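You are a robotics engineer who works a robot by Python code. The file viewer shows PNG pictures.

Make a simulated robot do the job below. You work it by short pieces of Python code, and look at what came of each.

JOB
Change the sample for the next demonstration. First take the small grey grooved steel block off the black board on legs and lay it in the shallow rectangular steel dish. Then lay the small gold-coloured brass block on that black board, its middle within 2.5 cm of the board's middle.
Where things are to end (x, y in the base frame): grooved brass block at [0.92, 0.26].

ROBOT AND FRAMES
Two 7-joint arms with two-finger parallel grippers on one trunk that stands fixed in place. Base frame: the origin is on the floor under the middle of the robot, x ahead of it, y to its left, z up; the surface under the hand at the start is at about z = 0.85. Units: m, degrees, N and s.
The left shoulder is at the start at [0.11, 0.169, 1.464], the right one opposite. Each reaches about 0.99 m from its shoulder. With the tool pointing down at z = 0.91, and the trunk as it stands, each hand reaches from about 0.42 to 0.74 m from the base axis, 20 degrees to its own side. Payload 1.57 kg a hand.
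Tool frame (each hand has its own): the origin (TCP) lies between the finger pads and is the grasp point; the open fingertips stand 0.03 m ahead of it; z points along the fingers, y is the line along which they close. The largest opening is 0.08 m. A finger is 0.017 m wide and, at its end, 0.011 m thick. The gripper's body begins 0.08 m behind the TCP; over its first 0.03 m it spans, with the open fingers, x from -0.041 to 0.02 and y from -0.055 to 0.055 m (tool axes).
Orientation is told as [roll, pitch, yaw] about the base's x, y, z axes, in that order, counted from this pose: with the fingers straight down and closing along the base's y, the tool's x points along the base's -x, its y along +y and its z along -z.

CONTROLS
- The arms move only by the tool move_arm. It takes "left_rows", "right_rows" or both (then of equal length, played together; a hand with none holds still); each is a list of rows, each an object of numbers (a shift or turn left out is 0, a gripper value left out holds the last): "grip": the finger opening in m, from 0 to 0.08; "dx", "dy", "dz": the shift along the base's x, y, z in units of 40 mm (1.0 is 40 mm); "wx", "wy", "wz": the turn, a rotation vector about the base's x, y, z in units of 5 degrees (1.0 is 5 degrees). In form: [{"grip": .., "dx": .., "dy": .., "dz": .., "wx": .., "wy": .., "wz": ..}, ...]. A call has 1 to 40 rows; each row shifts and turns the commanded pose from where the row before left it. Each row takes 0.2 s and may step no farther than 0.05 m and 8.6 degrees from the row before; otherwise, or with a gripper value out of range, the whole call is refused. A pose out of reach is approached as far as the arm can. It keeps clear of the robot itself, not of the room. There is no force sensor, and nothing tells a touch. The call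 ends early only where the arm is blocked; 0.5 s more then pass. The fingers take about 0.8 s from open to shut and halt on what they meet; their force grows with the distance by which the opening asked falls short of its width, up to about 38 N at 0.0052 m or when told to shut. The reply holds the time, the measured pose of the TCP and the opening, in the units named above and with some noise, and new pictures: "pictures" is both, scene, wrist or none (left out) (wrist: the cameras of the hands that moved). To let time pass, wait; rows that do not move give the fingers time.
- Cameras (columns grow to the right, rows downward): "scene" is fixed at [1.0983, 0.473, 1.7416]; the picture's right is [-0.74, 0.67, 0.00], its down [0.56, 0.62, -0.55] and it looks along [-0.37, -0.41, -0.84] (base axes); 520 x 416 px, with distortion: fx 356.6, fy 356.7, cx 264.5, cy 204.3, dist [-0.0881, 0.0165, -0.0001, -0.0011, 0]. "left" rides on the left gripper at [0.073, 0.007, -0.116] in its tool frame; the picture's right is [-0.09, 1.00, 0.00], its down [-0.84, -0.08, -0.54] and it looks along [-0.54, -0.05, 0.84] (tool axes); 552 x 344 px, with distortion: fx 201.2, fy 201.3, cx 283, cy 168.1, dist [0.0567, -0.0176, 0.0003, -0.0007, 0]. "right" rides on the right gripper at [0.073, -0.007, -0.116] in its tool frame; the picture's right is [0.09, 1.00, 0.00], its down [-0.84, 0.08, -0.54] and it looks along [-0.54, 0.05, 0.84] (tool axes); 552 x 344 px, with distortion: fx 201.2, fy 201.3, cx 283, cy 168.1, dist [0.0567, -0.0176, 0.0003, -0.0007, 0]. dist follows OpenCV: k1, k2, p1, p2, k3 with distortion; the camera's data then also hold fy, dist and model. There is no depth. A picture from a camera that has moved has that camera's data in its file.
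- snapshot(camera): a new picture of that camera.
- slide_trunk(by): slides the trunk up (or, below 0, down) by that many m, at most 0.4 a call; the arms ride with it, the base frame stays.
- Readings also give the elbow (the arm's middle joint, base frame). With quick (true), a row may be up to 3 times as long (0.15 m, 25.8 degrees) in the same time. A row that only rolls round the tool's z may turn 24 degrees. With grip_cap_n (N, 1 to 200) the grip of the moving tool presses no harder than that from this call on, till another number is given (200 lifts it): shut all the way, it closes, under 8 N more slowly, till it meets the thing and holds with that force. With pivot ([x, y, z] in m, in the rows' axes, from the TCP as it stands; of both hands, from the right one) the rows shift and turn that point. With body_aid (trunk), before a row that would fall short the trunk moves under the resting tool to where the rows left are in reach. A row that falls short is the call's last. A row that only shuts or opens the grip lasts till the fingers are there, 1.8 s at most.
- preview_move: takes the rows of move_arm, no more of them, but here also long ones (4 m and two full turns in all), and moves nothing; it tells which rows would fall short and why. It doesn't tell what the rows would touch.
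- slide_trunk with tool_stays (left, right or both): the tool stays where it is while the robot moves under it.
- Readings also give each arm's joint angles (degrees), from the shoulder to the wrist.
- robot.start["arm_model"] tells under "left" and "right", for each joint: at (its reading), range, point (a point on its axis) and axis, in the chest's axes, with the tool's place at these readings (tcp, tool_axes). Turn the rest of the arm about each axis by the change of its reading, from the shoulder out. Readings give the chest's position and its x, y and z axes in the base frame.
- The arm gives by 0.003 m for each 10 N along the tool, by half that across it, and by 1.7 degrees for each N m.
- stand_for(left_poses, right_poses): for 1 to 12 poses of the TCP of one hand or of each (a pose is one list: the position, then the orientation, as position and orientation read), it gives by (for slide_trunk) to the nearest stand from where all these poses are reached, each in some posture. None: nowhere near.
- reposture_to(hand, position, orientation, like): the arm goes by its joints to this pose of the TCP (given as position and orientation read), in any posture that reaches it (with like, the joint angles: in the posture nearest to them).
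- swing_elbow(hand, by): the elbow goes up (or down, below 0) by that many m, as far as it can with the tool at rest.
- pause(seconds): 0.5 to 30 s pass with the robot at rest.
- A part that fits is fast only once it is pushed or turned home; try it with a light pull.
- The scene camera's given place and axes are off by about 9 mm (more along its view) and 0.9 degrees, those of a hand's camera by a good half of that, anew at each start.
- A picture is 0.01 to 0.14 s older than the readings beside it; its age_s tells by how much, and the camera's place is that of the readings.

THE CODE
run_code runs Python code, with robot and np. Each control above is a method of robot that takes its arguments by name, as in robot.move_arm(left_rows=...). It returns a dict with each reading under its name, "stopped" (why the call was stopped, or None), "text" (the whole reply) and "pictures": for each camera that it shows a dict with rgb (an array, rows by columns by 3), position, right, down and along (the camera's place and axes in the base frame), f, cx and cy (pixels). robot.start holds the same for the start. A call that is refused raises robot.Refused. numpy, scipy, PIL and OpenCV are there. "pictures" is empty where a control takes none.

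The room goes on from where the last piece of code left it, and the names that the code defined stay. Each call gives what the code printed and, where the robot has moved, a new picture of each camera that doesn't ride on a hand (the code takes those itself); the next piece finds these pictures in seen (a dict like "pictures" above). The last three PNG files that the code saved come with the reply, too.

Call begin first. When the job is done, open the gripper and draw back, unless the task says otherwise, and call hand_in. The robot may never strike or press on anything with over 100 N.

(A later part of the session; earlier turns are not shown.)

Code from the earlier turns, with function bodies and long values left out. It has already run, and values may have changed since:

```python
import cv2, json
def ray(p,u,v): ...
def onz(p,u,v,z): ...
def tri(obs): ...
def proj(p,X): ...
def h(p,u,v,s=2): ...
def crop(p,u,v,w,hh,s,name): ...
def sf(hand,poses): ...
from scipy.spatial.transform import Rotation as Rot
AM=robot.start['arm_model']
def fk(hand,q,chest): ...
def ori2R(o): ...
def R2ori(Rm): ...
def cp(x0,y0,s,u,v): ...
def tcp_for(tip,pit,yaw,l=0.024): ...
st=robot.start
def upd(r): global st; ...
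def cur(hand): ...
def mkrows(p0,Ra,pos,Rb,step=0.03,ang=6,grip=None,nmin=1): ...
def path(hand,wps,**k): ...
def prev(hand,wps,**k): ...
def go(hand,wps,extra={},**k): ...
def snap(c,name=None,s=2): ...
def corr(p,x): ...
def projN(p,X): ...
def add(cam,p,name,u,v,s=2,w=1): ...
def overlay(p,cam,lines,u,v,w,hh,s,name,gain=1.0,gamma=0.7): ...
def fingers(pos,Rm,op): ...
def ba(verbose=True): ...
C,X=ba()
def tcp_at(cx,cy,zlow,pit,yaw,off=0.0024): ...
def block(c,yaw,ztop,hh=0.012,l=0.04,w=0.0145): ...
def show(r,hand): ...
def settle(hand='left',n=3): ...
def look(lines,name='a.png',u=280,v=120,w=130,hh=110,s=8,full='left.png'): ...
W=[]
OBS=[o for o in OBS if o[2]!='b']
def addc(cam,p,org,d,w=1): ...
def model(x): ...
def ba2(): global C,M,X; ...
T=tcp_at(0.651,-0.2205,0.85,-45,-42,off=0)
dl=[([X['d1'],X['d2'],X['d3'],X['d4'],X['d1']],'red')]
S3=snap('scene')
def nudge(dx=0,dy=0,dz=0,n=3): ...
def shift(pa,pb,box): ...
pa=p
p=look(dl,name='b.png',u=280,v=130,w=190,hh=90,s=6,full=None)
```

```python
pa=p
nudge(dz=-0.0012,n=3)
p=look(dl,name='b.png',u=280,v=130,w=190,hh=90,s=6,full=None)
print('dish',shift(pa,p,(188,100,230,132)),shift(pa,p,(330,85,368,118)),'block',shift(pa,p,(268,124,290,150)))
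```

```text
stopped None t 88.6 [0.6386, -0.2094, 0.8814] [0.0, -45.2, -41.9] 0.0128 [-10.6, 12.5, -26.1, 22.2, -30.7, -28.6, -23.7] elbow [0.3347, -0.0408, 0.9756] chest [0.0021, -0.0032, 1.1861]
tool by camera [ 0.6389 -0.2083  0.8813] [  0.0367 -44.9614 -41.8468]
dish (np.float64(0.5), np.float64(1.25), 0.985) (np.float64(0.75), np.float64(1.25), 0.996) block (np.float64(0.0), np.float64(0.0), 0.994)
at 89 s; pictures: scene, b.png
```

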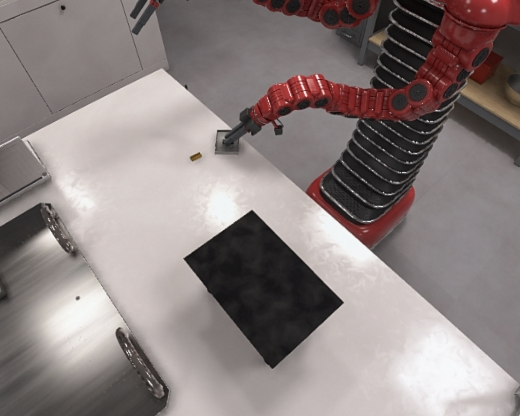

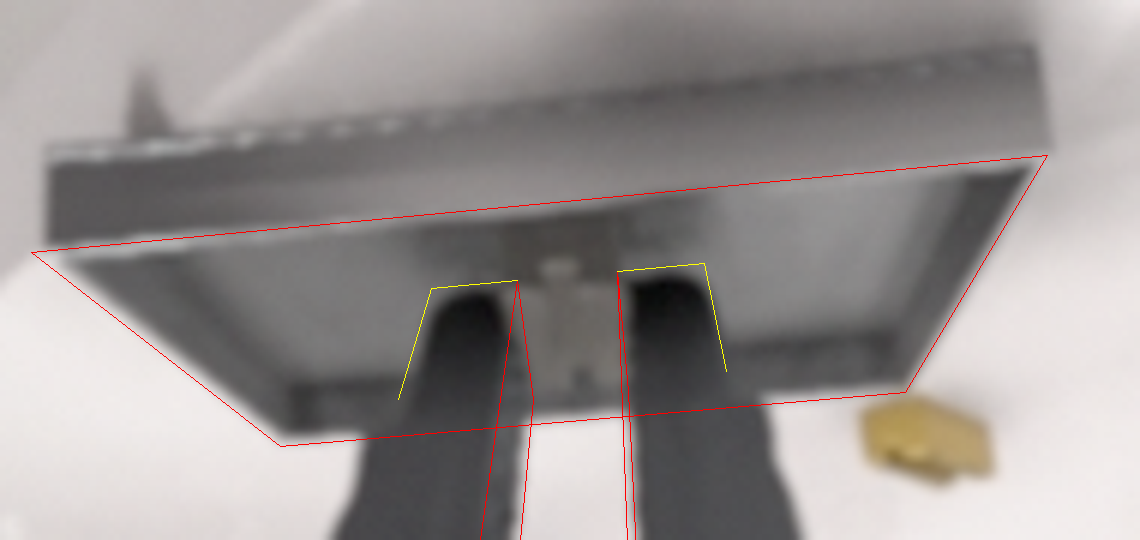

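```python
pa=p
r=upd(robot.move_arm(left_rows=[{'grip':0.018},{'grip':0.025},{'grip':0.032},{}]));settle(n=1)
p=look(dl,name='b.png',u=280,v=130,w=190,hh=90,s=6,full=None)
print('dish',shift(pa,p,(188,100,230,132)),shift(pa,p,(330,85,368,118)),'block',shift(pa,p,(272,124,286,150)))
```

```text
stopped None t 90.7 [0.6385, -0.2097, 0.8813] [0.1, -45.5, -42.0] 0.0315 [-10.7, 12.4, -26.2, 22.2, -30.7, -28.5, -23.8] elbow [0.3339, -0.0411, 0.9752] chest [0.0021, -0.0032, 1.186]
tool by camera [ 0.6371 -0.2075  0.8822] [ -0.0395 -45.1563 -41.8832]
dish (np.float64(0.25), np.float64(0.125), 0.997) (np.float64(0.625), np.float64(0.125), 0.998) block (np.float64(0.375), np.float64(0.0), 0.971)
at 91 s; pictures: scene, b.png
```

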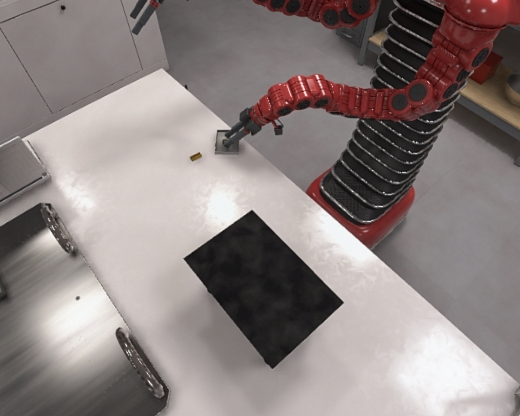

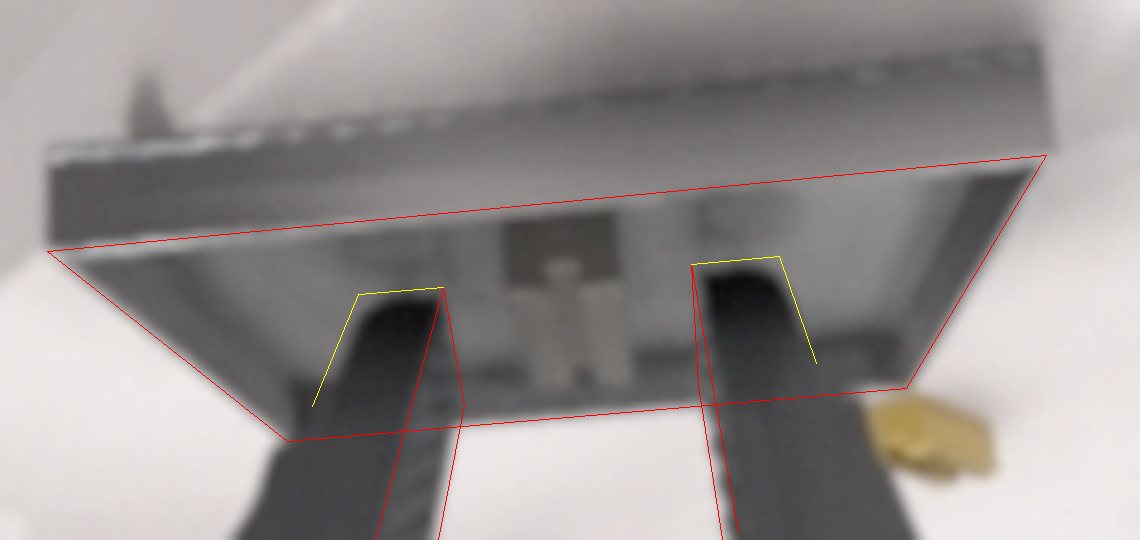

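```python
pos,Rm=cur('left')
go('left',[(pos+[0,0,0.03],[0,-45,-42])],step=0.002,ang=0.5)
go('left',[(pos+[0,0,0.08],[0,-45,-42])],step=0.004,ang=0.5)
settle(n=1);W.append(snap('left','left.png'))
from scipy.optimize import minimize
def margin(hand,tcp,ori,cz,q0=None):
    m=AM[hand];Rt=ori2R(ori);ch=np.array([0.004,-0.001,cz]);sh=np.array(m['point'][0])+ch
    u=np.array(tcp)-sh;u[2]=0;u/=np.linalg.norm(u)
    def con(x):
        p,Rm,_=fk(hand,x[:7],ch);return np.r_[(p-tcp-u*x[7]/100)*100,Rot.from_matrix(Rm@Rt.T).as_rotvec()*20]
    best=None
    for q in ([[0,25,-2,5,0,-25,0],[-25,15,-5,10,-20,-20,10]] if hand=='left' else [[5,20,-5,5,0,-25,0]]):
        s=minimize(lambda x:-x[7],np.r_[q,0],constraints={'type':'eq','fun':con},bounds=m['range']+[[-30,30]],method='SLSQP',options={'maxiter':100})
        if np.abs(con(s.x)).max()<1e-2 and (best is None or s.x[7]>best): best=s.x[7]
    return None if best is None else round(float(best),1)
print('check',margin('left',np.array([0.8574,0.2111,1.0758]),[0,-35,-2],1.169),margin('left',np.array([0.8574,0.2111,1.0547]),[0,-35,-2],1.169),margin('left',np.array([0.851,0.144,1.034]),[0,-45,8],1.169))
for pit in(-45,-50,-55):
    print('mid',pit,[(cz,margin('left',tcp_at(0.912,0.259,1.005,pit,6,0),[0,pit,6],cz)) for cz in(1.05,1.1,1.15,1.2)])
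for pit in(-45,-50):
  for yaw in(-7,-15,-22):
    print('brass',pit,yaw,[(cz,margin('left',tcp_at(0.760,-0.236,0.852,pit,yaw,0),[0,pit,yaw],cz)) for cz in(0.95,1.0,1.05,1.1)])
```

```text
stopped None t 95.0 [0.6399, -0.2098, 0.911] [0.0, -44.6, -41.9] 0.0315 [-11.2, 13.8, -26.3, 22.5, -31.5, -30.3, -22.6] elbow [0.3437, -0.0427, 0.9954] chest [0.0022, -0.0032, 1.1861]
stopped None t 98.1 [0.6395, -0.2102, 0.9628] [0.1, -44.7, -42.0] 0.0315 [-12.3, 15.9, -26.5, 23.2, -32.7, -33.0, -21.2] elbow [0.353, -0.0462, 1.0262] chest [0.0022, -0.0033, 1.1861]
stopped None t 98.6 [0.6395, -0.2101, 0.9626] [0.1, -44.7, -42.0] 0.0315 [-12.3, 15.9, -26.5, 23.3, -32.7, -33.0, -21.2] elbow [0.353, -0.0462, 1.0262] chest [0.0022, -0.0033, 1.186]
check -2.5 -2.0 2.2
mid -45 [(1.05, -5.7), (1.1, -3.9), (1.15, -2.8), (1.2, -2.1)]
mid -50 [(1.05, -3.6), (1.1, -2.0), (1.15, -1.0), (1.2, -0.5)]
mid -55 [(1.05, -1.6), (1.1, -0.3), (1.15, 0.6), (1.2, 0.9)]
brass -45 -7 [(0.95, -1.9), (1.0, -0.7), (1.05, -0.1), (1.1, 0.0)]
brass -45 -15 [(0.95, -0.7), (1.0, 0.4), (1.05, 1.1), (1.1, 1.2)]
brass -45 -22 [(0.95, -0.0), (1.0, 1.1), (1.05, 1.7), (1.1, 1.9)]
brass -50 -7 [(0.95, -0.2), (1.0, 0.7), (1.05, 1.2), (1.1, 1.2)]
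brass -50 -15 [(0.95, 1.1), (1.0, 2.0), (1.05, 2.5), (1.1, 2.5)]
brass -50 -22 [(0.95, 1.8), (1.0, 2.8), (1.05, 3.3), (1.1, 3.3)]
at 99 s; pictures: scene, left.png
```

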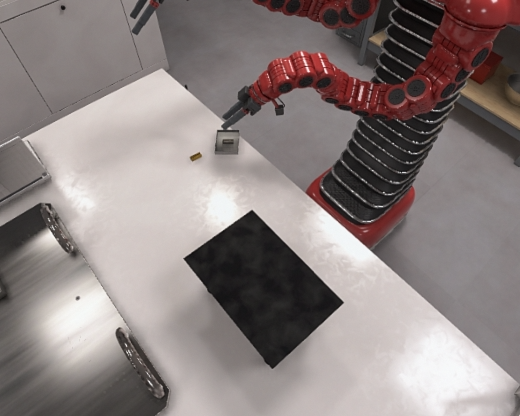

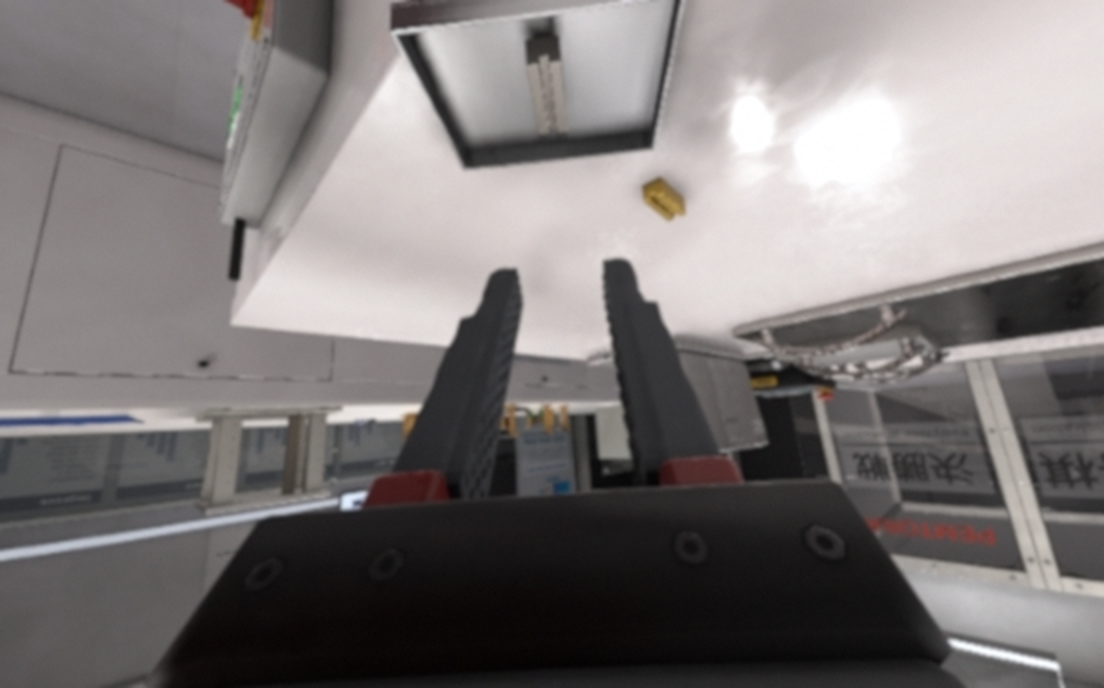

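```python
print(fk('left',st['left_joint angles'],np.array(st['chest position']))[0],st['left_position'])
print(fk('left',[8.1, 37.5, -2.2, 0.1, 4.8, -25.9, -5.0],np.array([0.0044, -0.0007, 1.1692]))[0],[0.8574,0.2111,1.0758])
S3=snap('scene');crop(S3,255,110,90,70,12,'b.png')
w=[([0.68,-0.20,1.05],[0,-48,-25])]
r=prev('left',w,step=0.005,ang=0.8)
if 'every row' in r['text']:
    go('left',w,step=0.005,ang=0.8)
    r=upd(robot.slide_trunk(by=-0.08));show(r,'left');show(r,'right')
    B=tcp_at(0.761,-0.236,0.852,-48,-12,0);print(B)
    for ex in(0,0.01,0.02,0.03):
        print(ex);prev('left',[(B+[ex,0,0.07],[0,-48,-12]),(B+[ex,0,0],[0,-48,-12])],step=0.01,ang=2)
```

```text
[ 0.6273 -0.2604  0.8984] [0.6395, -0.2101, 0.9626]
[0.8175 0.1849 1.0661] [0.8574, 0.2111, 1.0758]
every row is in reach
stopped None t 103.4 [0.6797, -0.2003, 1.0505] [-0.4, -48.0, -24.7] 0.0315 [-14.4, 21.2, -23.6, 20.9, -37.7, -33.6, -0.5] elbow [0.3778, -0.0586, 1.0844] chest [0.0023, -0.0033, 1.1861]
stopped None t 105.1 [0.6777, -0.1998, 0.9714] [-0.4, -48.0, -24.7] 0.0315 [-13.1, 21.1, -24.6, 20.6, -38.7, -33.3, -0.3] elbow [0.3767, -0.0592, 1.0069] chest [0.0026, -0.0022, 1.108]
stopped None t 105.1 [0.7192, -0.5004, 1.1198] [0.3, -44.9, -25.2] 0.08 [63.8, 35.2, -21.3, 10.7, 5.6, -33.0, 10.3] elbow [0.4052, -0.3911, 1.1729] chest [0.0026, -0.0022, 1.108]
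[ 0.7448 -0.2325  0.8784]
0
every row is in reach
0.01
every row is in reach
0.02
every row is in reach
0.03
every row is in reach
at 105 s; pictures: scene, b.png
```

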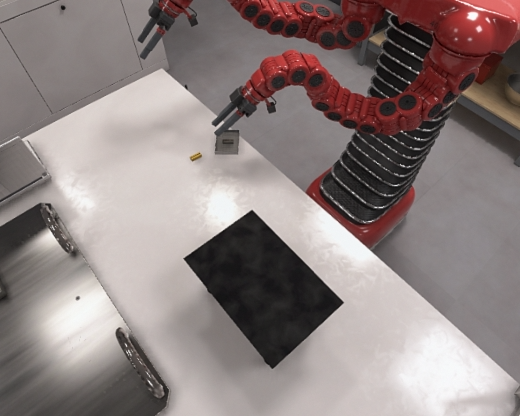

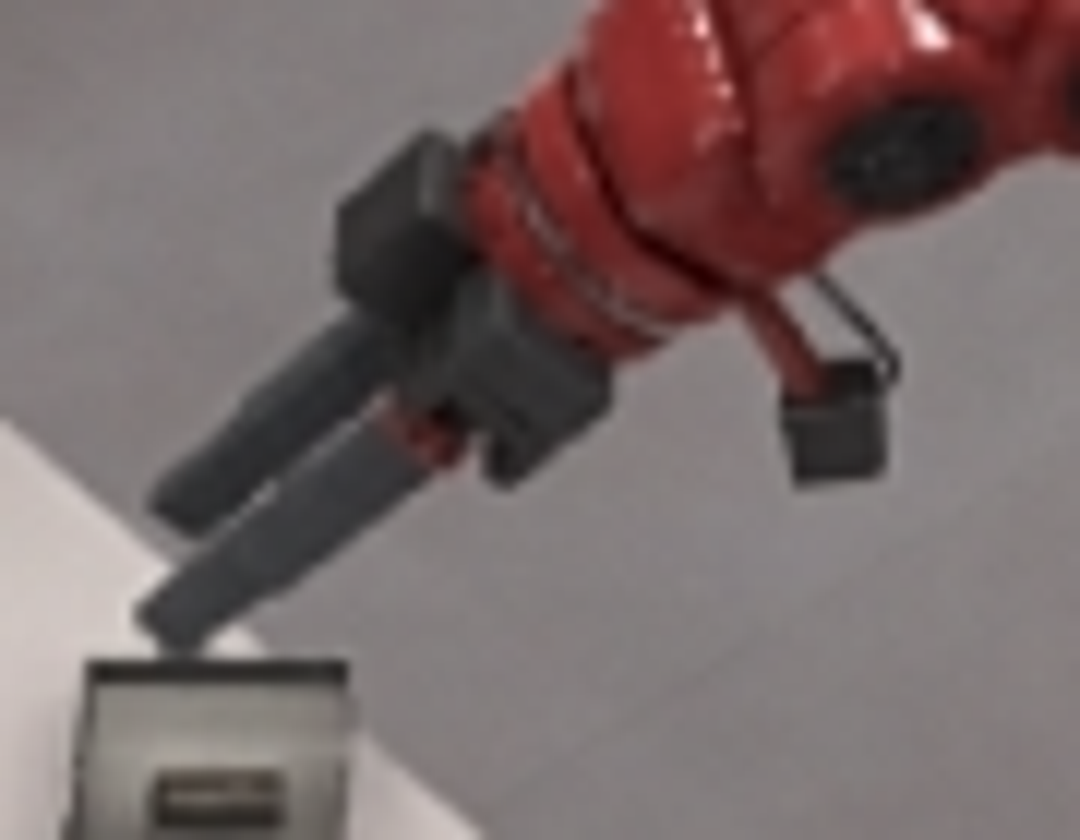

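```python
B=tcp_at(0.762,-0.236,0.852,-48,-8,0);print(B)
ok=True
for ex in(0.03,0.02):
    print(ex);r=prev('left',[(B+[ex,0,0.07],[0,-48,-8]),(B+[ex,0,0],[0,-48,-8])],step=0.01,ang=2)
if 'every row' in r['text']:
    go('left',[(B+[-0.01,0,0.075],[0,-48,-8])],step=0.0025,ang=0.5,grip=0.045)
    settle(n=1);p=look(block((0.767,-0.2367),-6.7,0.8605,hh=0.011,l=0.037,w=0.013),u=275,v=70,w=110,hh=90,s=10);W.append(p)
```

```text
[ 0.7456 -0.2337  0.8784]
0.03
every row is in reach
0.02
every row is in reach
stopped None t 112.2 [0.7371, -0.2342, 0.9545] [-0.2, -48.0, -8.1] 0.0445 [-20.3, 27.5, -15.9, 10.3, -34.1, -28.3, 32.9] elbow [0.417, -0.0843, 1.0439] chest [0.003, -0.0025, 1.1079]
stopped None t 112.7 [0.7371, -0.2338, 0.9543] [-0.2, -47.9, -8.1] 0.0445 [-20.3, 27.4, -15.9, 10.3, -34.1, -28.3, 32.9] elbow [0.417, -0.0843, 1.0439] chest [0.0029, -0.0025, 1.1079]
tool by camera [ 0.7354 -0.2333  0.9547] [ -0.2394 -47.8583  -8.0902]
at 113 s; pictures: scene, left.png, a.png
```

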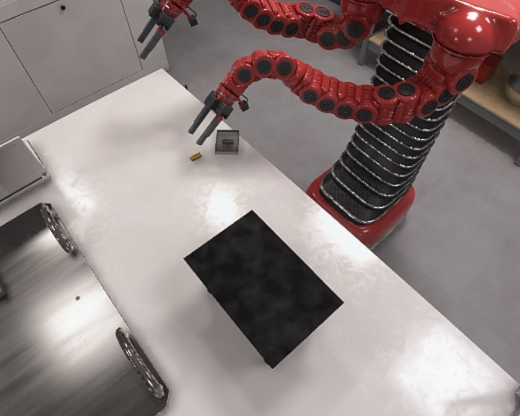

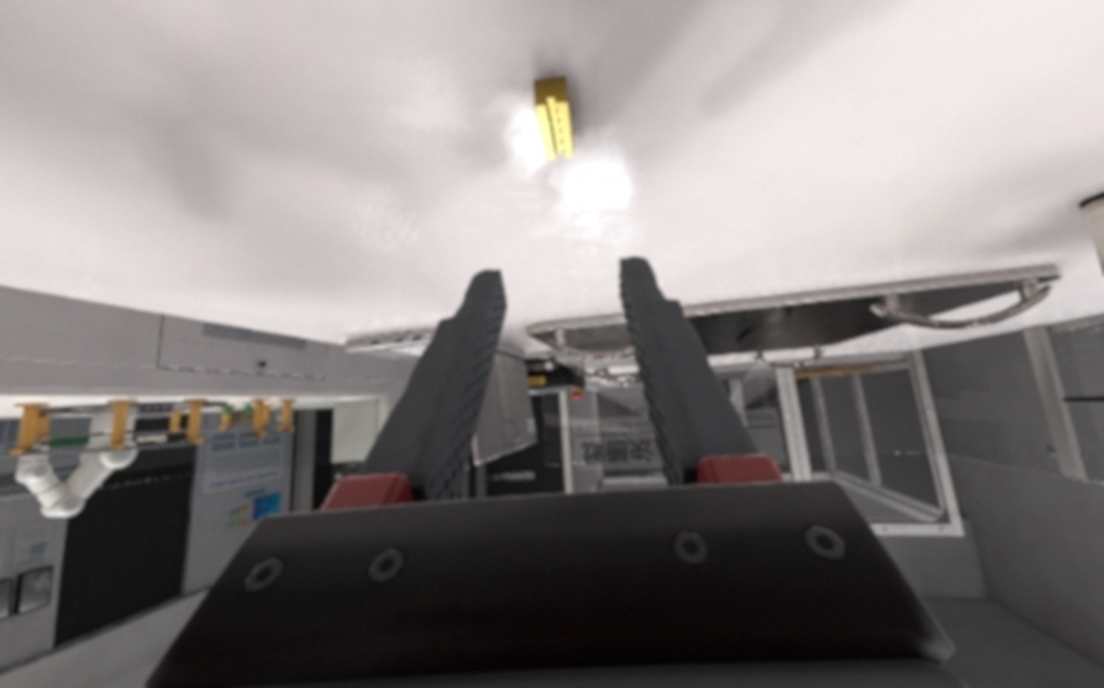

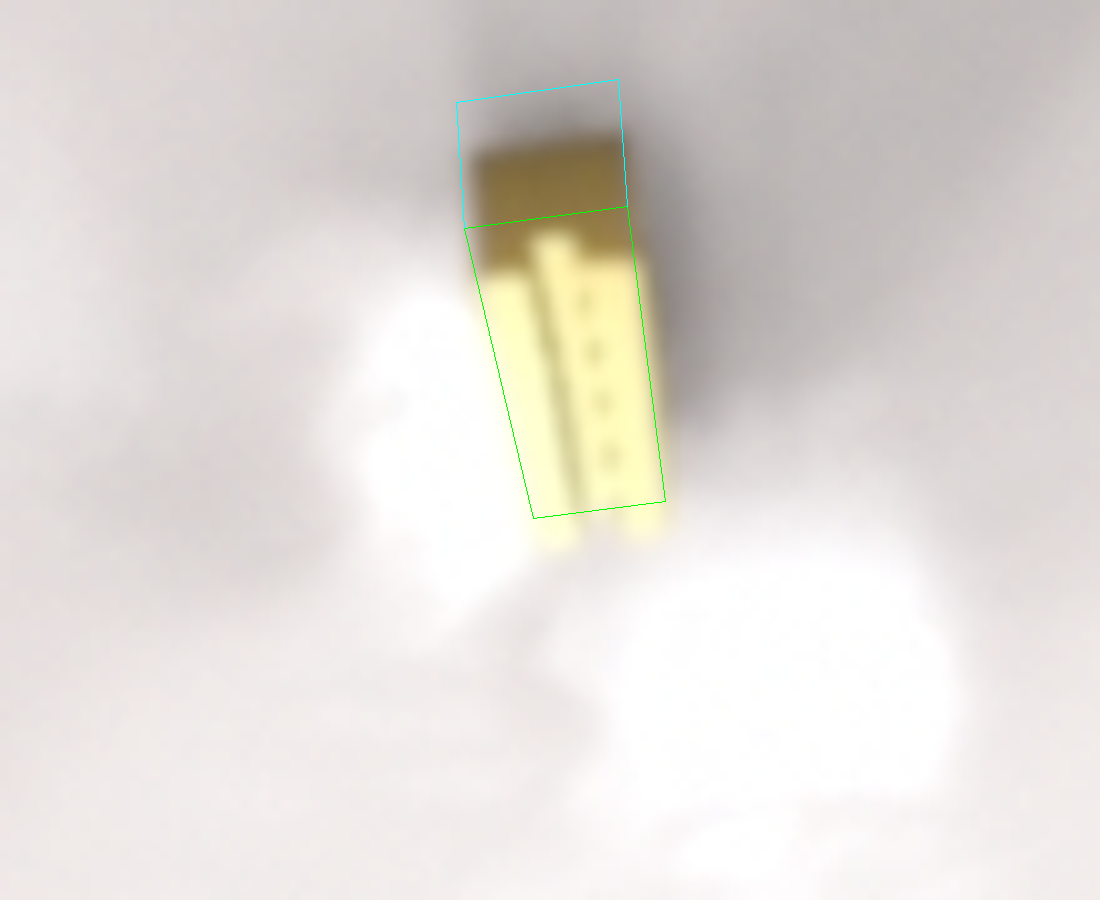

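```python
addc('L',W[-1],(220,25,10),dict(bNMb=(470,152),bNPb=(630,130),bNMt=(478,276),bNPt=(645,257),bFMt=(538,552),bFPt=(668,538)))
go('left',[(B+[0,0,0.028],[0,-48,-8])],step=0.002,ang=0.5)
settle(n=1);p=look(block((0.767,-0.2367),-6.7,0.8605,hh=0.011,l=0.037,w=0.013),u=275,v=110,w=110,hh=90,s=10);W.append(p)
```

```text
stopped None t 118.3 [0.7431, -0.2338, 0.9075] [0.0, -47.9, -7.6] 0.0445 [-21.3, 25.9, -14.9, 9.9, -35.6, -26.5, 34.7] elbow [0.4204, -0.0837, 1.0146] chest [0.0029, -0.0024, 1.1079]
stopped None t 118.8 [0.7431, -0.2338, 0.9073] [0.0, -47.9, -7.6] 0.0445 [-21.3, 25.9, -14.9, 9.9, -35.6, -26.5, 34.7] elbow [0.4204, -0.0837, 1.0146] chest [0.0029, -0.0025, 1.1079]
tool by camera [ 0.7413 -0.2325  0.9076] [ -0.0844 -47.8194  -7.6126]
at 119 s; pictures: scene, left.png, a.png
```

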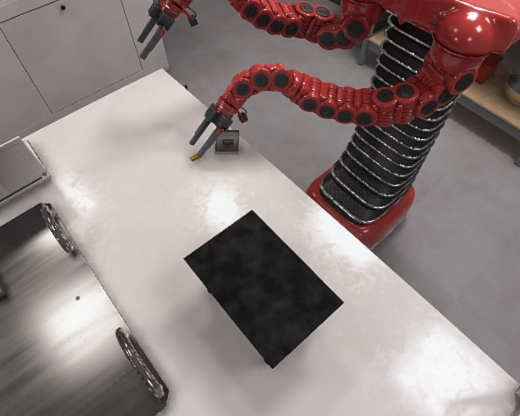

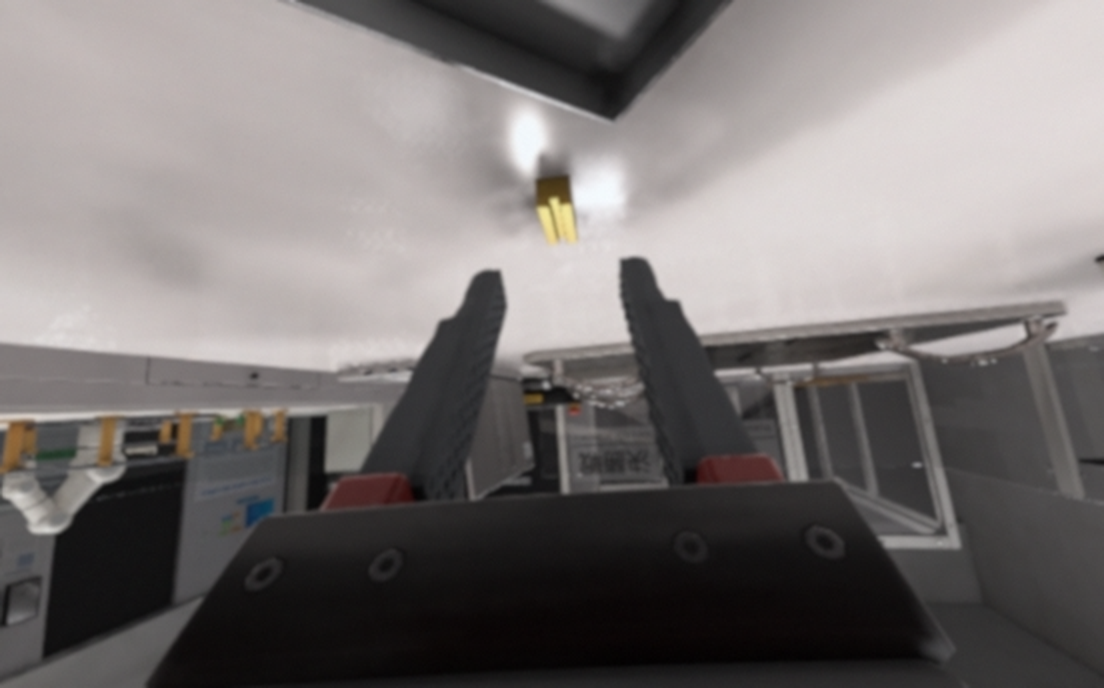

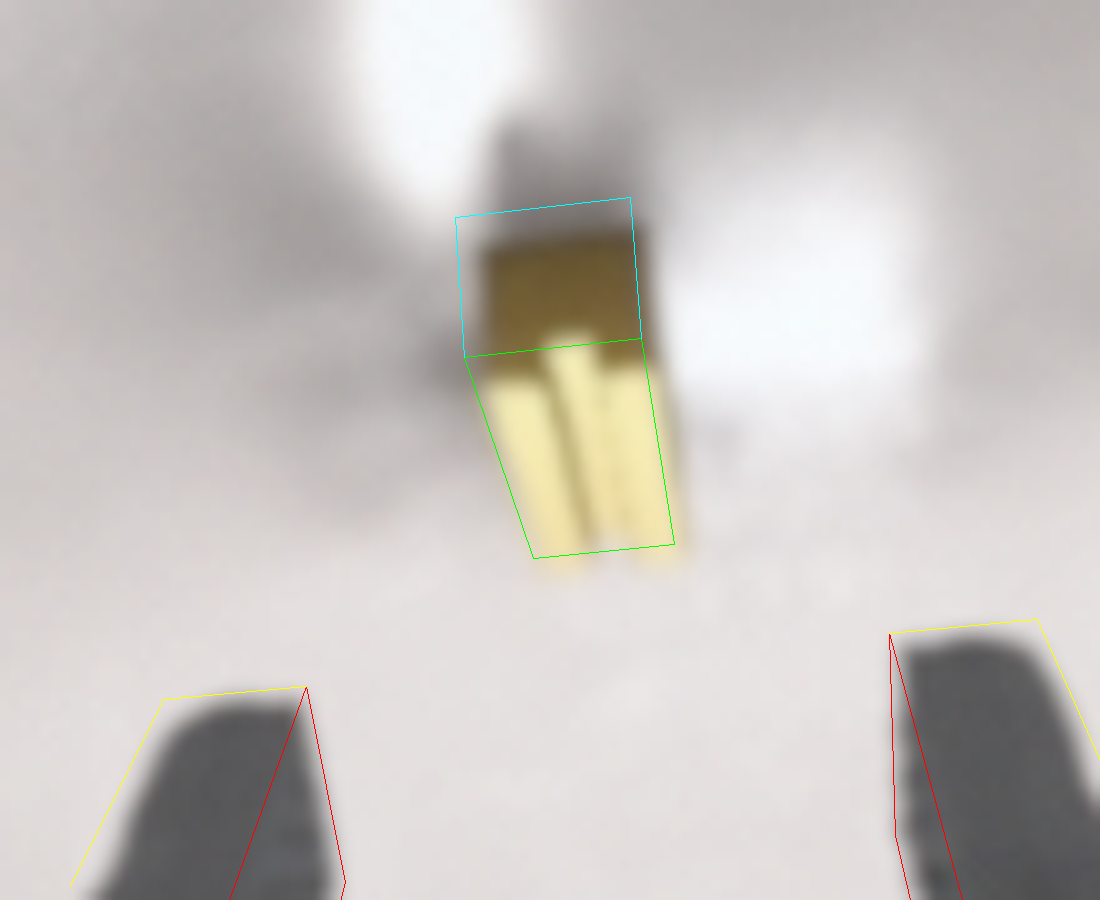

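```python
addc('L',W[-1],(220,65,10),dict(bNMb=(478,246),bNPb=(650,226),bNMt=(486,383),bNPt=(665,364),bFMt=(540,572),bFPt=(692,560)))
OBS.append(('L',W[-1],'d3',*h(W[-1],613,123)[1:],0.5))
ba2()
```

```text
{'L': array([ 0.0028,  0.0055,  0.0022,  0.003 , -0.0071,  0.0018]), 'R': array([-0.0006, -0.0038, -0.0043,  0.011 ,  0.0003,  0.0003]), 'S': array([-0.0012,  0.006 ,  0.0074, -0.004 , -0.004 , -0.0066])}
dx 0.6511 0.0011
dy -0.22 0.0009
dyaw -41.6578 0.0045
da 0.0743 0.0007
db 0.0981 0.0007
zr 0.8623 0.0011
zt 0.8513 0.0011
bx 0.7668 0.0014
by -0.236 0.0009
byaw -7.4062 0.009
bl 0.036 0.0006
bw 0.0129 0.0003
bh 0.0108 0.0003
{'c1': array([0.819 , 0.1095, 1.0016]), 'c2': array([1.0161, 0.1068, 1.0014]), 'c3': array([0.8235, 0.4092, 1.0005]), 'c4': array([1.0206, 0.4061, 1.0005]), 'g': array([0.8676, 0.2083, 1.0144])}
rms 0.38809939501600493 big [('L', 'd1', array([ 0. , -1.5])), ('L', 'd4', array([-1.9,  0.4])), ('R', 'd1', array([ 1.3, -1.2]))]
at 119 s; pictures: none, as the robot has not moved
```

```python
B=tcp_at(0.764,-0.2356,0.8535,-48,-7.5,0);print(B)
go('left',[(B+[0,0,0.007],[0,-48,-7.5])],step=0.0015,ang=0.5)
settle(n=1)
go('left',[(B,[0,-48,-7.5])],step=0.001,ang=0.5)
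settle(n=1);p=look(block((0.767,-0.236),-7.4,0.862,hh=0.011,l=0.036,w=0.013),v=135,hh=80)
```

```text
[ 0.7475 -0.2334  0.8799]
stopped None t 122.1 [0.7465, -0.2335, 0.8851] [0.0, -47.9, -7.6] 0.0445 [-21.9, 25.5, -14.2, 9.3, -35.7, -25.4, 36.0] elbow [0.4209, -0.0817, 0.9976] chest [0.0029, -0.0025, 1.1079]
stopped None t 122.6 [0.7466, -0.2335, 0.8851] [0.0, -47.9, -7.6] 0.0445 [-21.9, 25.5, -14.2, 9.3, -35.7, -25.4, 36.0] elbow [0.4209, -0.0817, 0.9976] chest [0.0029, -0.0025, 1.1079]
stopped None t 124.2 [0.7485, -0.2342, 0.88] [0.2, -48.5, -7.8] 0.0445 [-22.1, 25.2, -14.0, 9.4, -36.4, -25.0, 36.0] elbow [0.4188, -0.0792, 0.9955] chest [0.0029, -0.0025, 1.1079]
stopped None t 124.7 [0.7485, -0.2342, 0.8801] [0.2, -48.5, -7.8] 0.0445 [-22.1, 25.2, -14.0, 9.4, -36.5, -25.0, 36.0] elbow [0.4188, -0.0792, 0.9955] chest [0.0029, -0.0025, 1.1079]
tool by camera [ 0.7469 -0.2325  0.8808] [  0.1944 -48.3551  -7.9258]
at 125 s; pictures: scene, left.png, a.png
```

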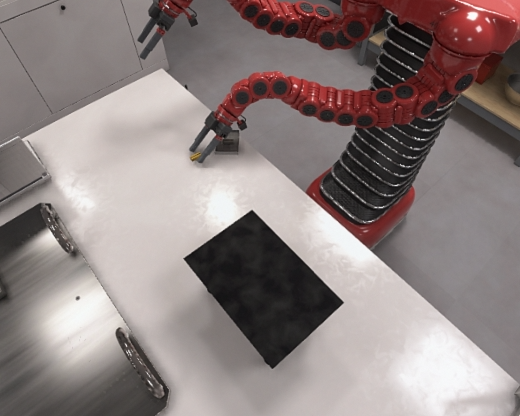

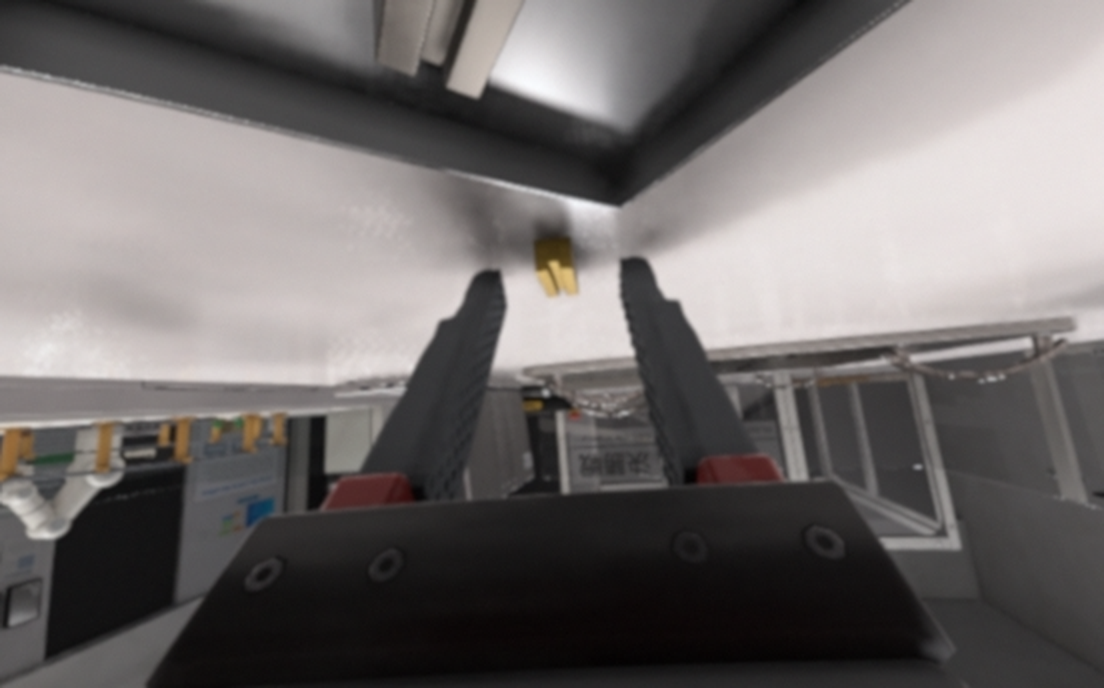

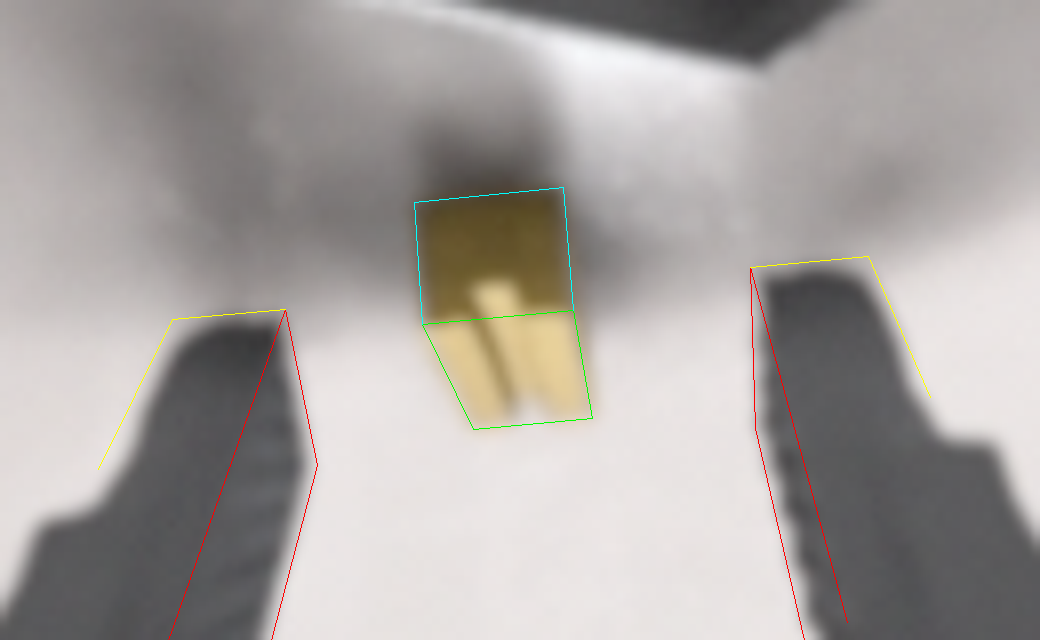

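```python
nudge(dy=-0.001,dz=-0.001,n=2)
r=upd(robot.move_arm(left_rows=[{'grip':0.028},{'grip':0.020}],grip_cap_n=20))
r=upd(robot.move_arm(left_rows=[{'grip':0.0},{},{}]));settle(n=1)
BR=(np.array(st['left_position']),st['left_orientation'])
pb0=look([],v=135,hh=80,name='a.png',full=None)
if 0.008<st['left_opening']<0.016:
    pos,Rm=cur('left')
    go('left',[(pos+[0,0,0.012],[0,-48,-7.5])],step=0.002,ang=0.5)
    go('left',[(pos+[-0.004,0,0.06],[0,-48,-7.5])],step=0.003,ang=0.5)
    settle(n=1);pb1=look([],v=135,hh=80,name='b.png')
```

```text
stopped None t 125.9 [0.7485, -0.2355, 0.8801] [0.2, -48.5, -7.8] 0.0445 [-22.3, 25.2, -14.0, 9.3, -36.5, -25.0, 36.2] elbow [0.4172, -0.082, 0.996] chest [0.0029, -0.0025, 1.1079]
stopped None t 128.7 [0.7481, -0.2356, 0.8802] [0.3, -48.3, -7.8] 0.013 [-22.3, 25.3, -14.0, 9.2, -36.4, -25.0, 36.3] elbow [0.4168, -0.0835, 0.9948] chest [0.0027, -0.0024, 1.1079]
tool by camera [ 0.7473 -0.2334  0.8803] [  0.2214 -48.267   -7.769 ]
stopped None t 130.5 [0.7499, -0.2353, 0.8902] [-0.3, -47.9, -7.4] 0.013 [-22.0, 26.1, -13.9, 8.8, -34.9, -25.2, 36.5] elbow [0.4217, -0.083, 1.0091] chest [0.003, -0.0025, 1.1079]
stopped None t 134.2 [0.7441, -0.2337, 0.9406] [-0.3, -47.9, -7.5] 0.013 [-21.1, 27.5, -14.9, 9.5, -33.6, -27.5, 34.3] elbow [0.4211, -0.0829, 1.0398] chest [0.003, -0.0025, 1.1079]
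stopped None t 134.7 [0.744, -0.2336, 0.9407] [-0.3, -48.0, -7.5] 0.013 [-21.1, 27.5, -14.9, 9.5, -33.6, -27.5, 34.3] elbow [0.4211, -0.0829, 1.0398] chest [0.003, -0.0025, 1.1079]
tool by camera [ 0.7423 -0.2322  0.9403] [ -0.3354 -47.7593  -7.4081]
at 135 s; pictures: scene, a.png, left.png, b.png
```

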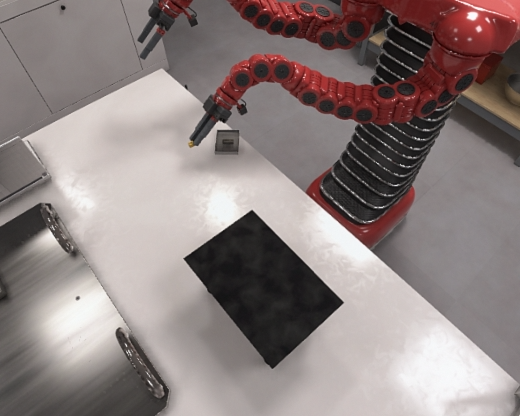

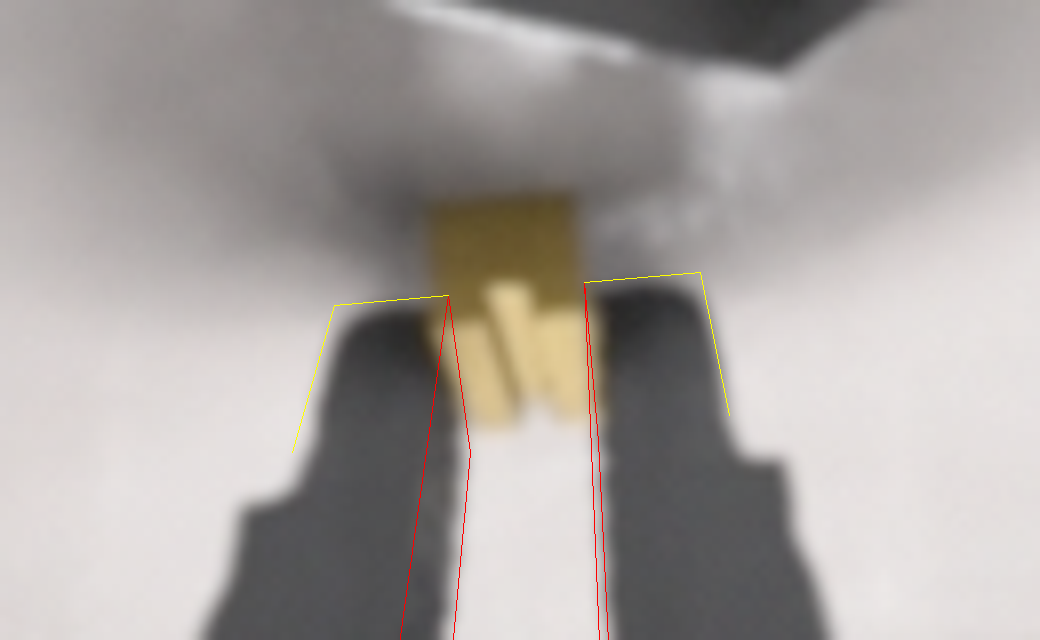

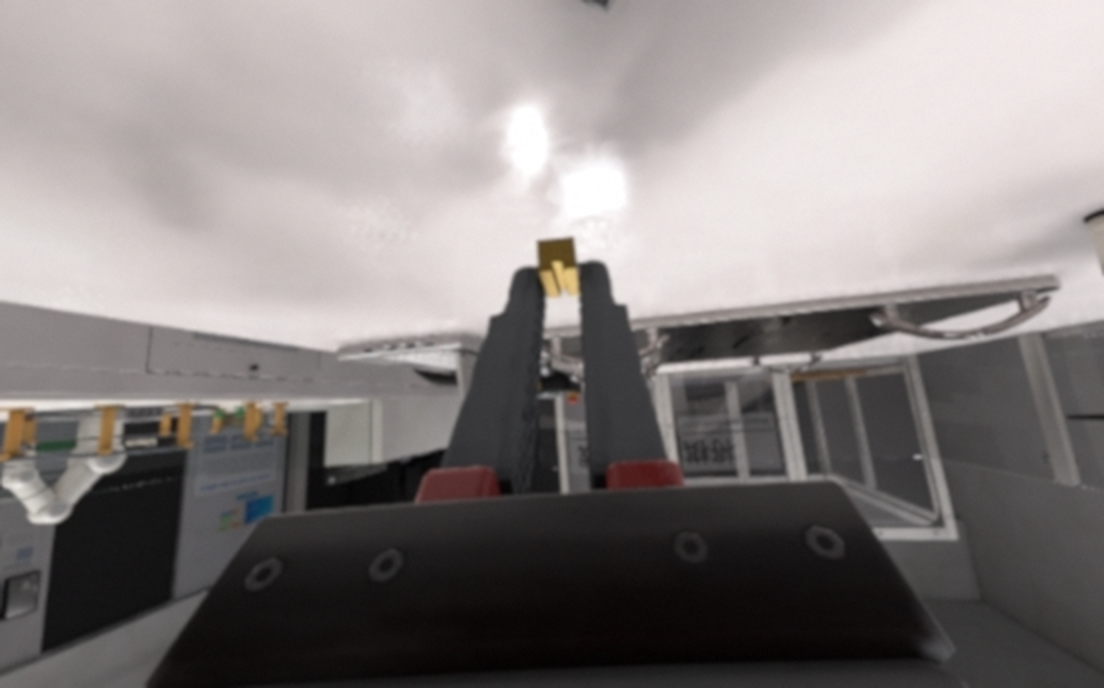

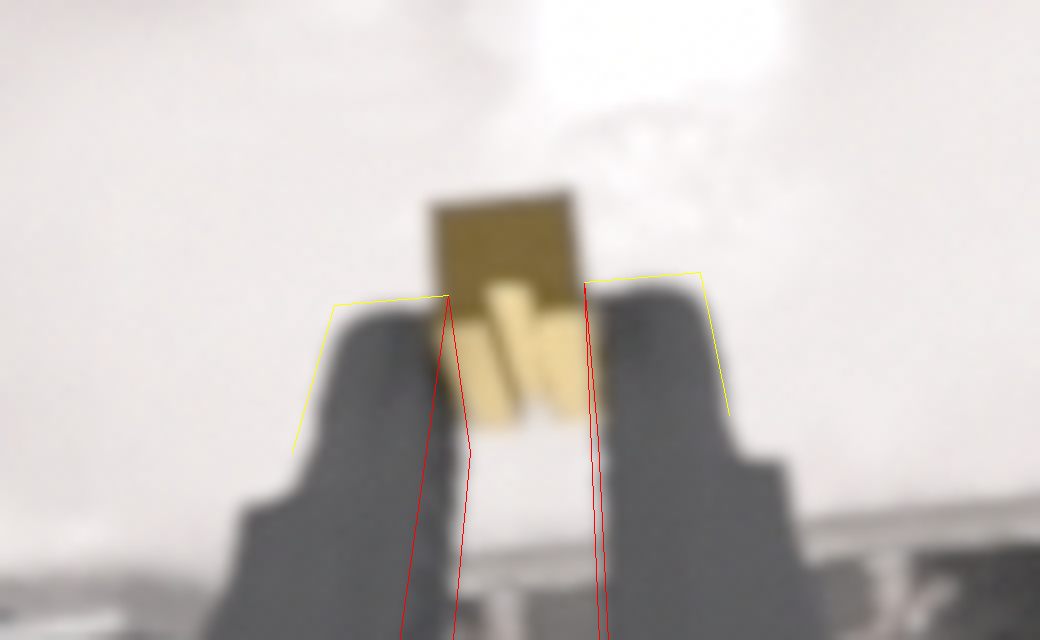

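```python
w=[([0.73,-0.16,1.02],[0,-48,-10])]
r=prev('left',w,step=0.004,ang=0.8)
if 'every row' in r['text']:
    go('left',w,step=0.004,ang=0.8)
    r=upd(robot.slide_trunk(by=0.09));show(r,'left');show(r,'right')
    for pit in(-48,-51):
      for ex in(0,0.01,0.02):
        print(pit,ex);prev('left',[([0.80,0.05,1.11],[0,-48,-4]),([0.84,0.25,1.10],[0,pit,5]),([0.897+ex,0.257,1.075],[0,pit,6]),([0.897+ex,0.257,1.03],[0,pit,6])],step=0.02,ang=2)
```

```text
every row is in reach
stopped None t 140.7 [0.7287, -0.162, 1.0186] [0.2, -48.1, -9.8] 0.013 [-14.2, 26.1, -18.6, 16.6, -35.5, -33.8, 16.6] elbow [0.4167, -0.0512, 1.0553] chest [0.0029, -0.0023, 1.1079]
stopped None t 142.4 [0.7296, -0.1622, 1.1081] [0.2, -48.1, -9.8] 0.013 [-13.2, 26.2, -19.3, 16.4, -35.8, -33.7, 17.0] elbow [0.4193, -0.0498, 1.1461] chest [0.0044, -0.0005, 1.1968]
stopped None t 142.4 [0.7215, -0.5002, 1.207] [0.3, -44.9, -25.2] 0.08 [63.8, 35.2, -21.2, 10.7, 5.7, -33.1, 10.2] elbow [0.4042, -0.3937, 1.2642] chest [0.0044, -0.0005, 1.1968]
-48 0
every row is in reach
-48 0.01
every row is in reach
-48 0.02
left hand would fall short: row 28 (row 28: joint 2 at its end (1 is at the shoulder); short by 0.013 m and 0.0 degrees; no clear posture reaches the last pose from here; it does with the tool turned by [8.0, -10.0, 8.0] degrees about the base axes; with body_aid the robot looks for a place from which the rows are in reach)
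-51 0
every row is in reach
-51 0.01
every row is in reach
-51 0.02
every row is in reach
at 142 s; pictures: scene
```

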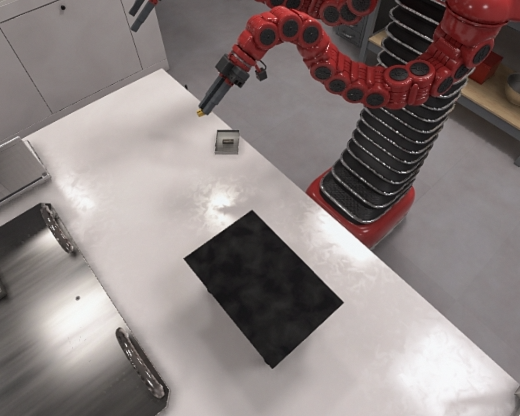

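```python
go('left',[([0.80,0.05,1.115],[0,-48,-4])],step=0.006,ang=0.8)
go('left',[([0.84,0.25,1.115],[0,-50,5])],step=0.0055,ang=0.8)
settle(n=1);pc=snap('left','left.png')
go('left',[([0.875,0.255,1.11],[0,-50,6])],step=0.001,ang=0.5)
settle(n=1);look([],v=135,hh=80,name='b.png',full=None);
```

```text
stopped None t 150.5 [0.8012, 0.0508, 1.1163] [0.3, -48.3, -4.2] 0.013 [2.7, 25.4, -13.8, 19.0, -20.1, -35.0, 3.4] elbow [0.4814, 0.0835, 1.1426] chest [0.004, -0.0015, 1.1975]
stopped None t 159.1 [0.8387, 0.2501, 1.1137] [-0.1, -49.9, 5.0] 0.013 [16.6, 26.5, -7.9, 16.7, -4.6, -32.2, -0.2] elbow [0.4974, 0.2199, 1.1479] chest [0.004, -0.0011, 1.1974]
stopped None t 159.6 [0.8388, 0.2501, 1.114] [-0.1, -49.9, 5.0] 0.013 [16.6, 26.6, -7.9, 16.6, -4.6, -32.2, -0.2] elbow [0.4974, 0.2199, 1.1479] chest [0.004, -0.0011, 1.1975]
stopped None t 167.4 [0.8758, 0.2538, 1.1121] [0.5, -50.1, 5.4] 0.013 [16.0, 29.5, -6.9, 11.1, -3.3, -27.6, 2.4] elbow [0.5146, 0.2232, 1.175] chest [0.0041, -0.0011, 1.1975]
stopped None t 167.9 [0.876, 0.254, 1.1119] [0.5, -50.1, 5.4] 0.013 [16.1, 29.5, -6.9, 11.1, -3.3, -27.6, 2.3] elbow [0.5153, 0.2236, 1.1739] chest [0.0041, -0.0011, 1.1975]
tool by camera [0.8735 0.2553 1.1126] [  0.4843 -49.8792   5.6157]
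at 168 s; pictures: scene, left.png, b.png
```

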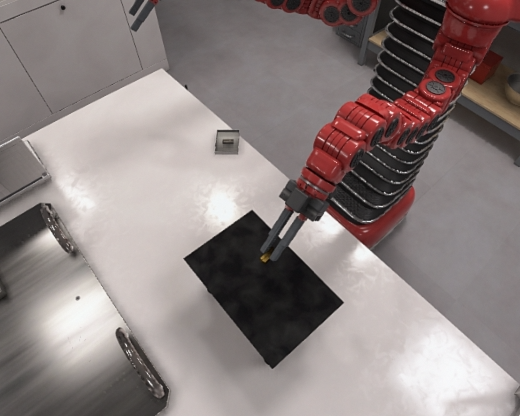

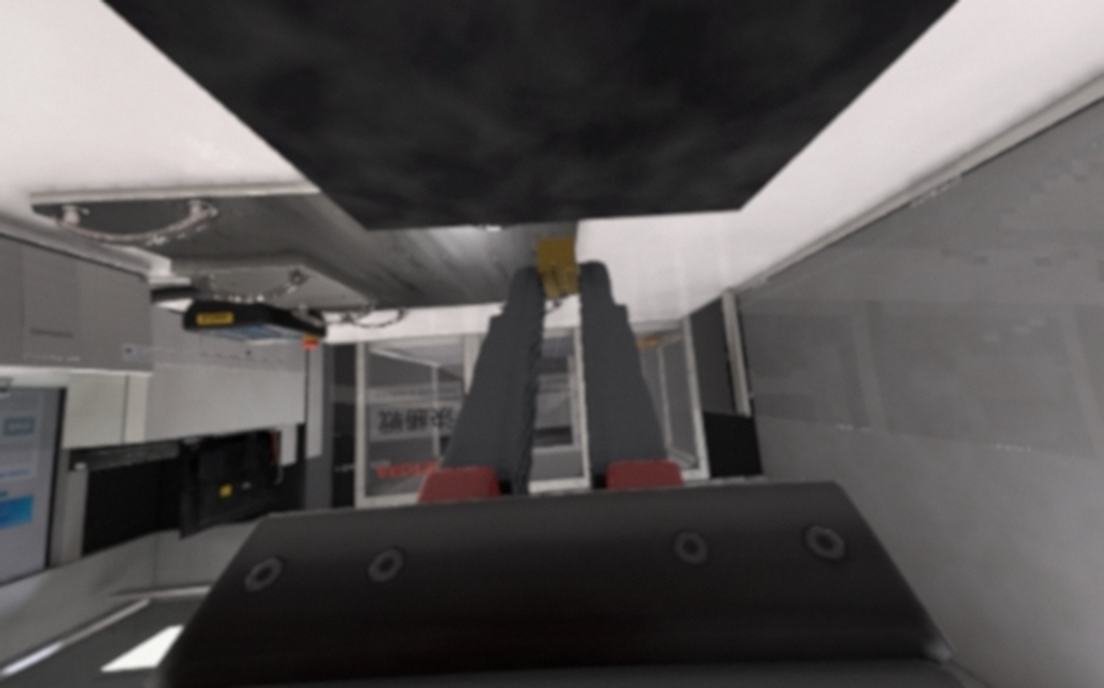

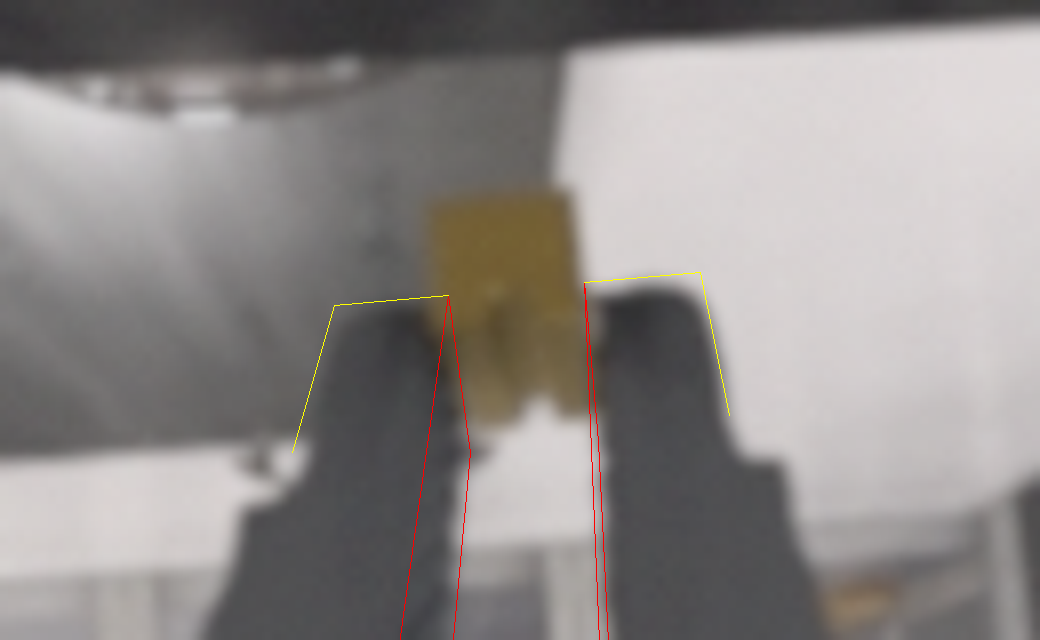

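```python
w=[([0.895,0.257,1.075],[0,-49.5,6])]
r=prev('left',w,step=0.0012,ang=0.5)
if 'every row' in r['text']:
    go('left',w,step=0.0012,ang=0.5);settle(n=1)
    go('left',[([0.895,0.257,1.040],[0,-49.5,6])],step=0.001,ang=0.5);settle(n=1)
    bl=[([X['c1'],X['c2'],X['c4'],X['c3'],X['c1']],'red')]
    p=look(bl+block((0.92,0.259),6,1.014),v=130,hh=80)
    S3=snap('scene');overlay(S3,'S',bl+[([X['c1'],X['c4']],'yellow'),([X['c2'],X['c3']],'yellow')],263,285,180,180,5,'b.png')
```

```text
every row is in reach
stopped None t 175.4 [0.893, 0.2583, 1.0737] [0.1, -49.6, 6.3] 0.013 [15.4, 29.8, -6.3, 8.2, -3.0, -24.3, 3.1] elbow [0.5217, 0.2272, 1.1651] chest [0.0042, -0.0011, 1.1975]
stopped None t 175.9 [0.893, 0.2583, 1.0739] [0.1, -49.6, 6.3] 0.013 [15.4, 29.8, -6.3, 8.2, -2.9, -24.3, 3.1] elbow [0.5217, 0.2272, 1.1651] chest [0.0042, -0.001, 1.1975]
stopped None t 183.1 [0.8959, 0.2574, 1.0391] [-0.3, -49.0, 6.2] 0.013 [15.5, 28.8, -6.2, 8.0, -2.7, -23.1, 2.4] elbow [0.5218, 0.2282, 1.143] chest [0.0042, -0.001, 1.1974]
stopped None t 183.6 [0.896, 0.2573, 1.0391] [-0.2, -49.0, 6.2] 0.013 [15.5, 28.8, -6.2, 8.0, -2.7, -23.1, 2.4] elbow [0.5218, 0.2282, 1.143] chest [0.0042, -0.001, 1.1975]
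tool by camera [0.8947 0.257  1.0405] [ -0.2669 -48.9631   6.1361]
at 184 s; pictures: scene, left.png, a.png, b.png
```

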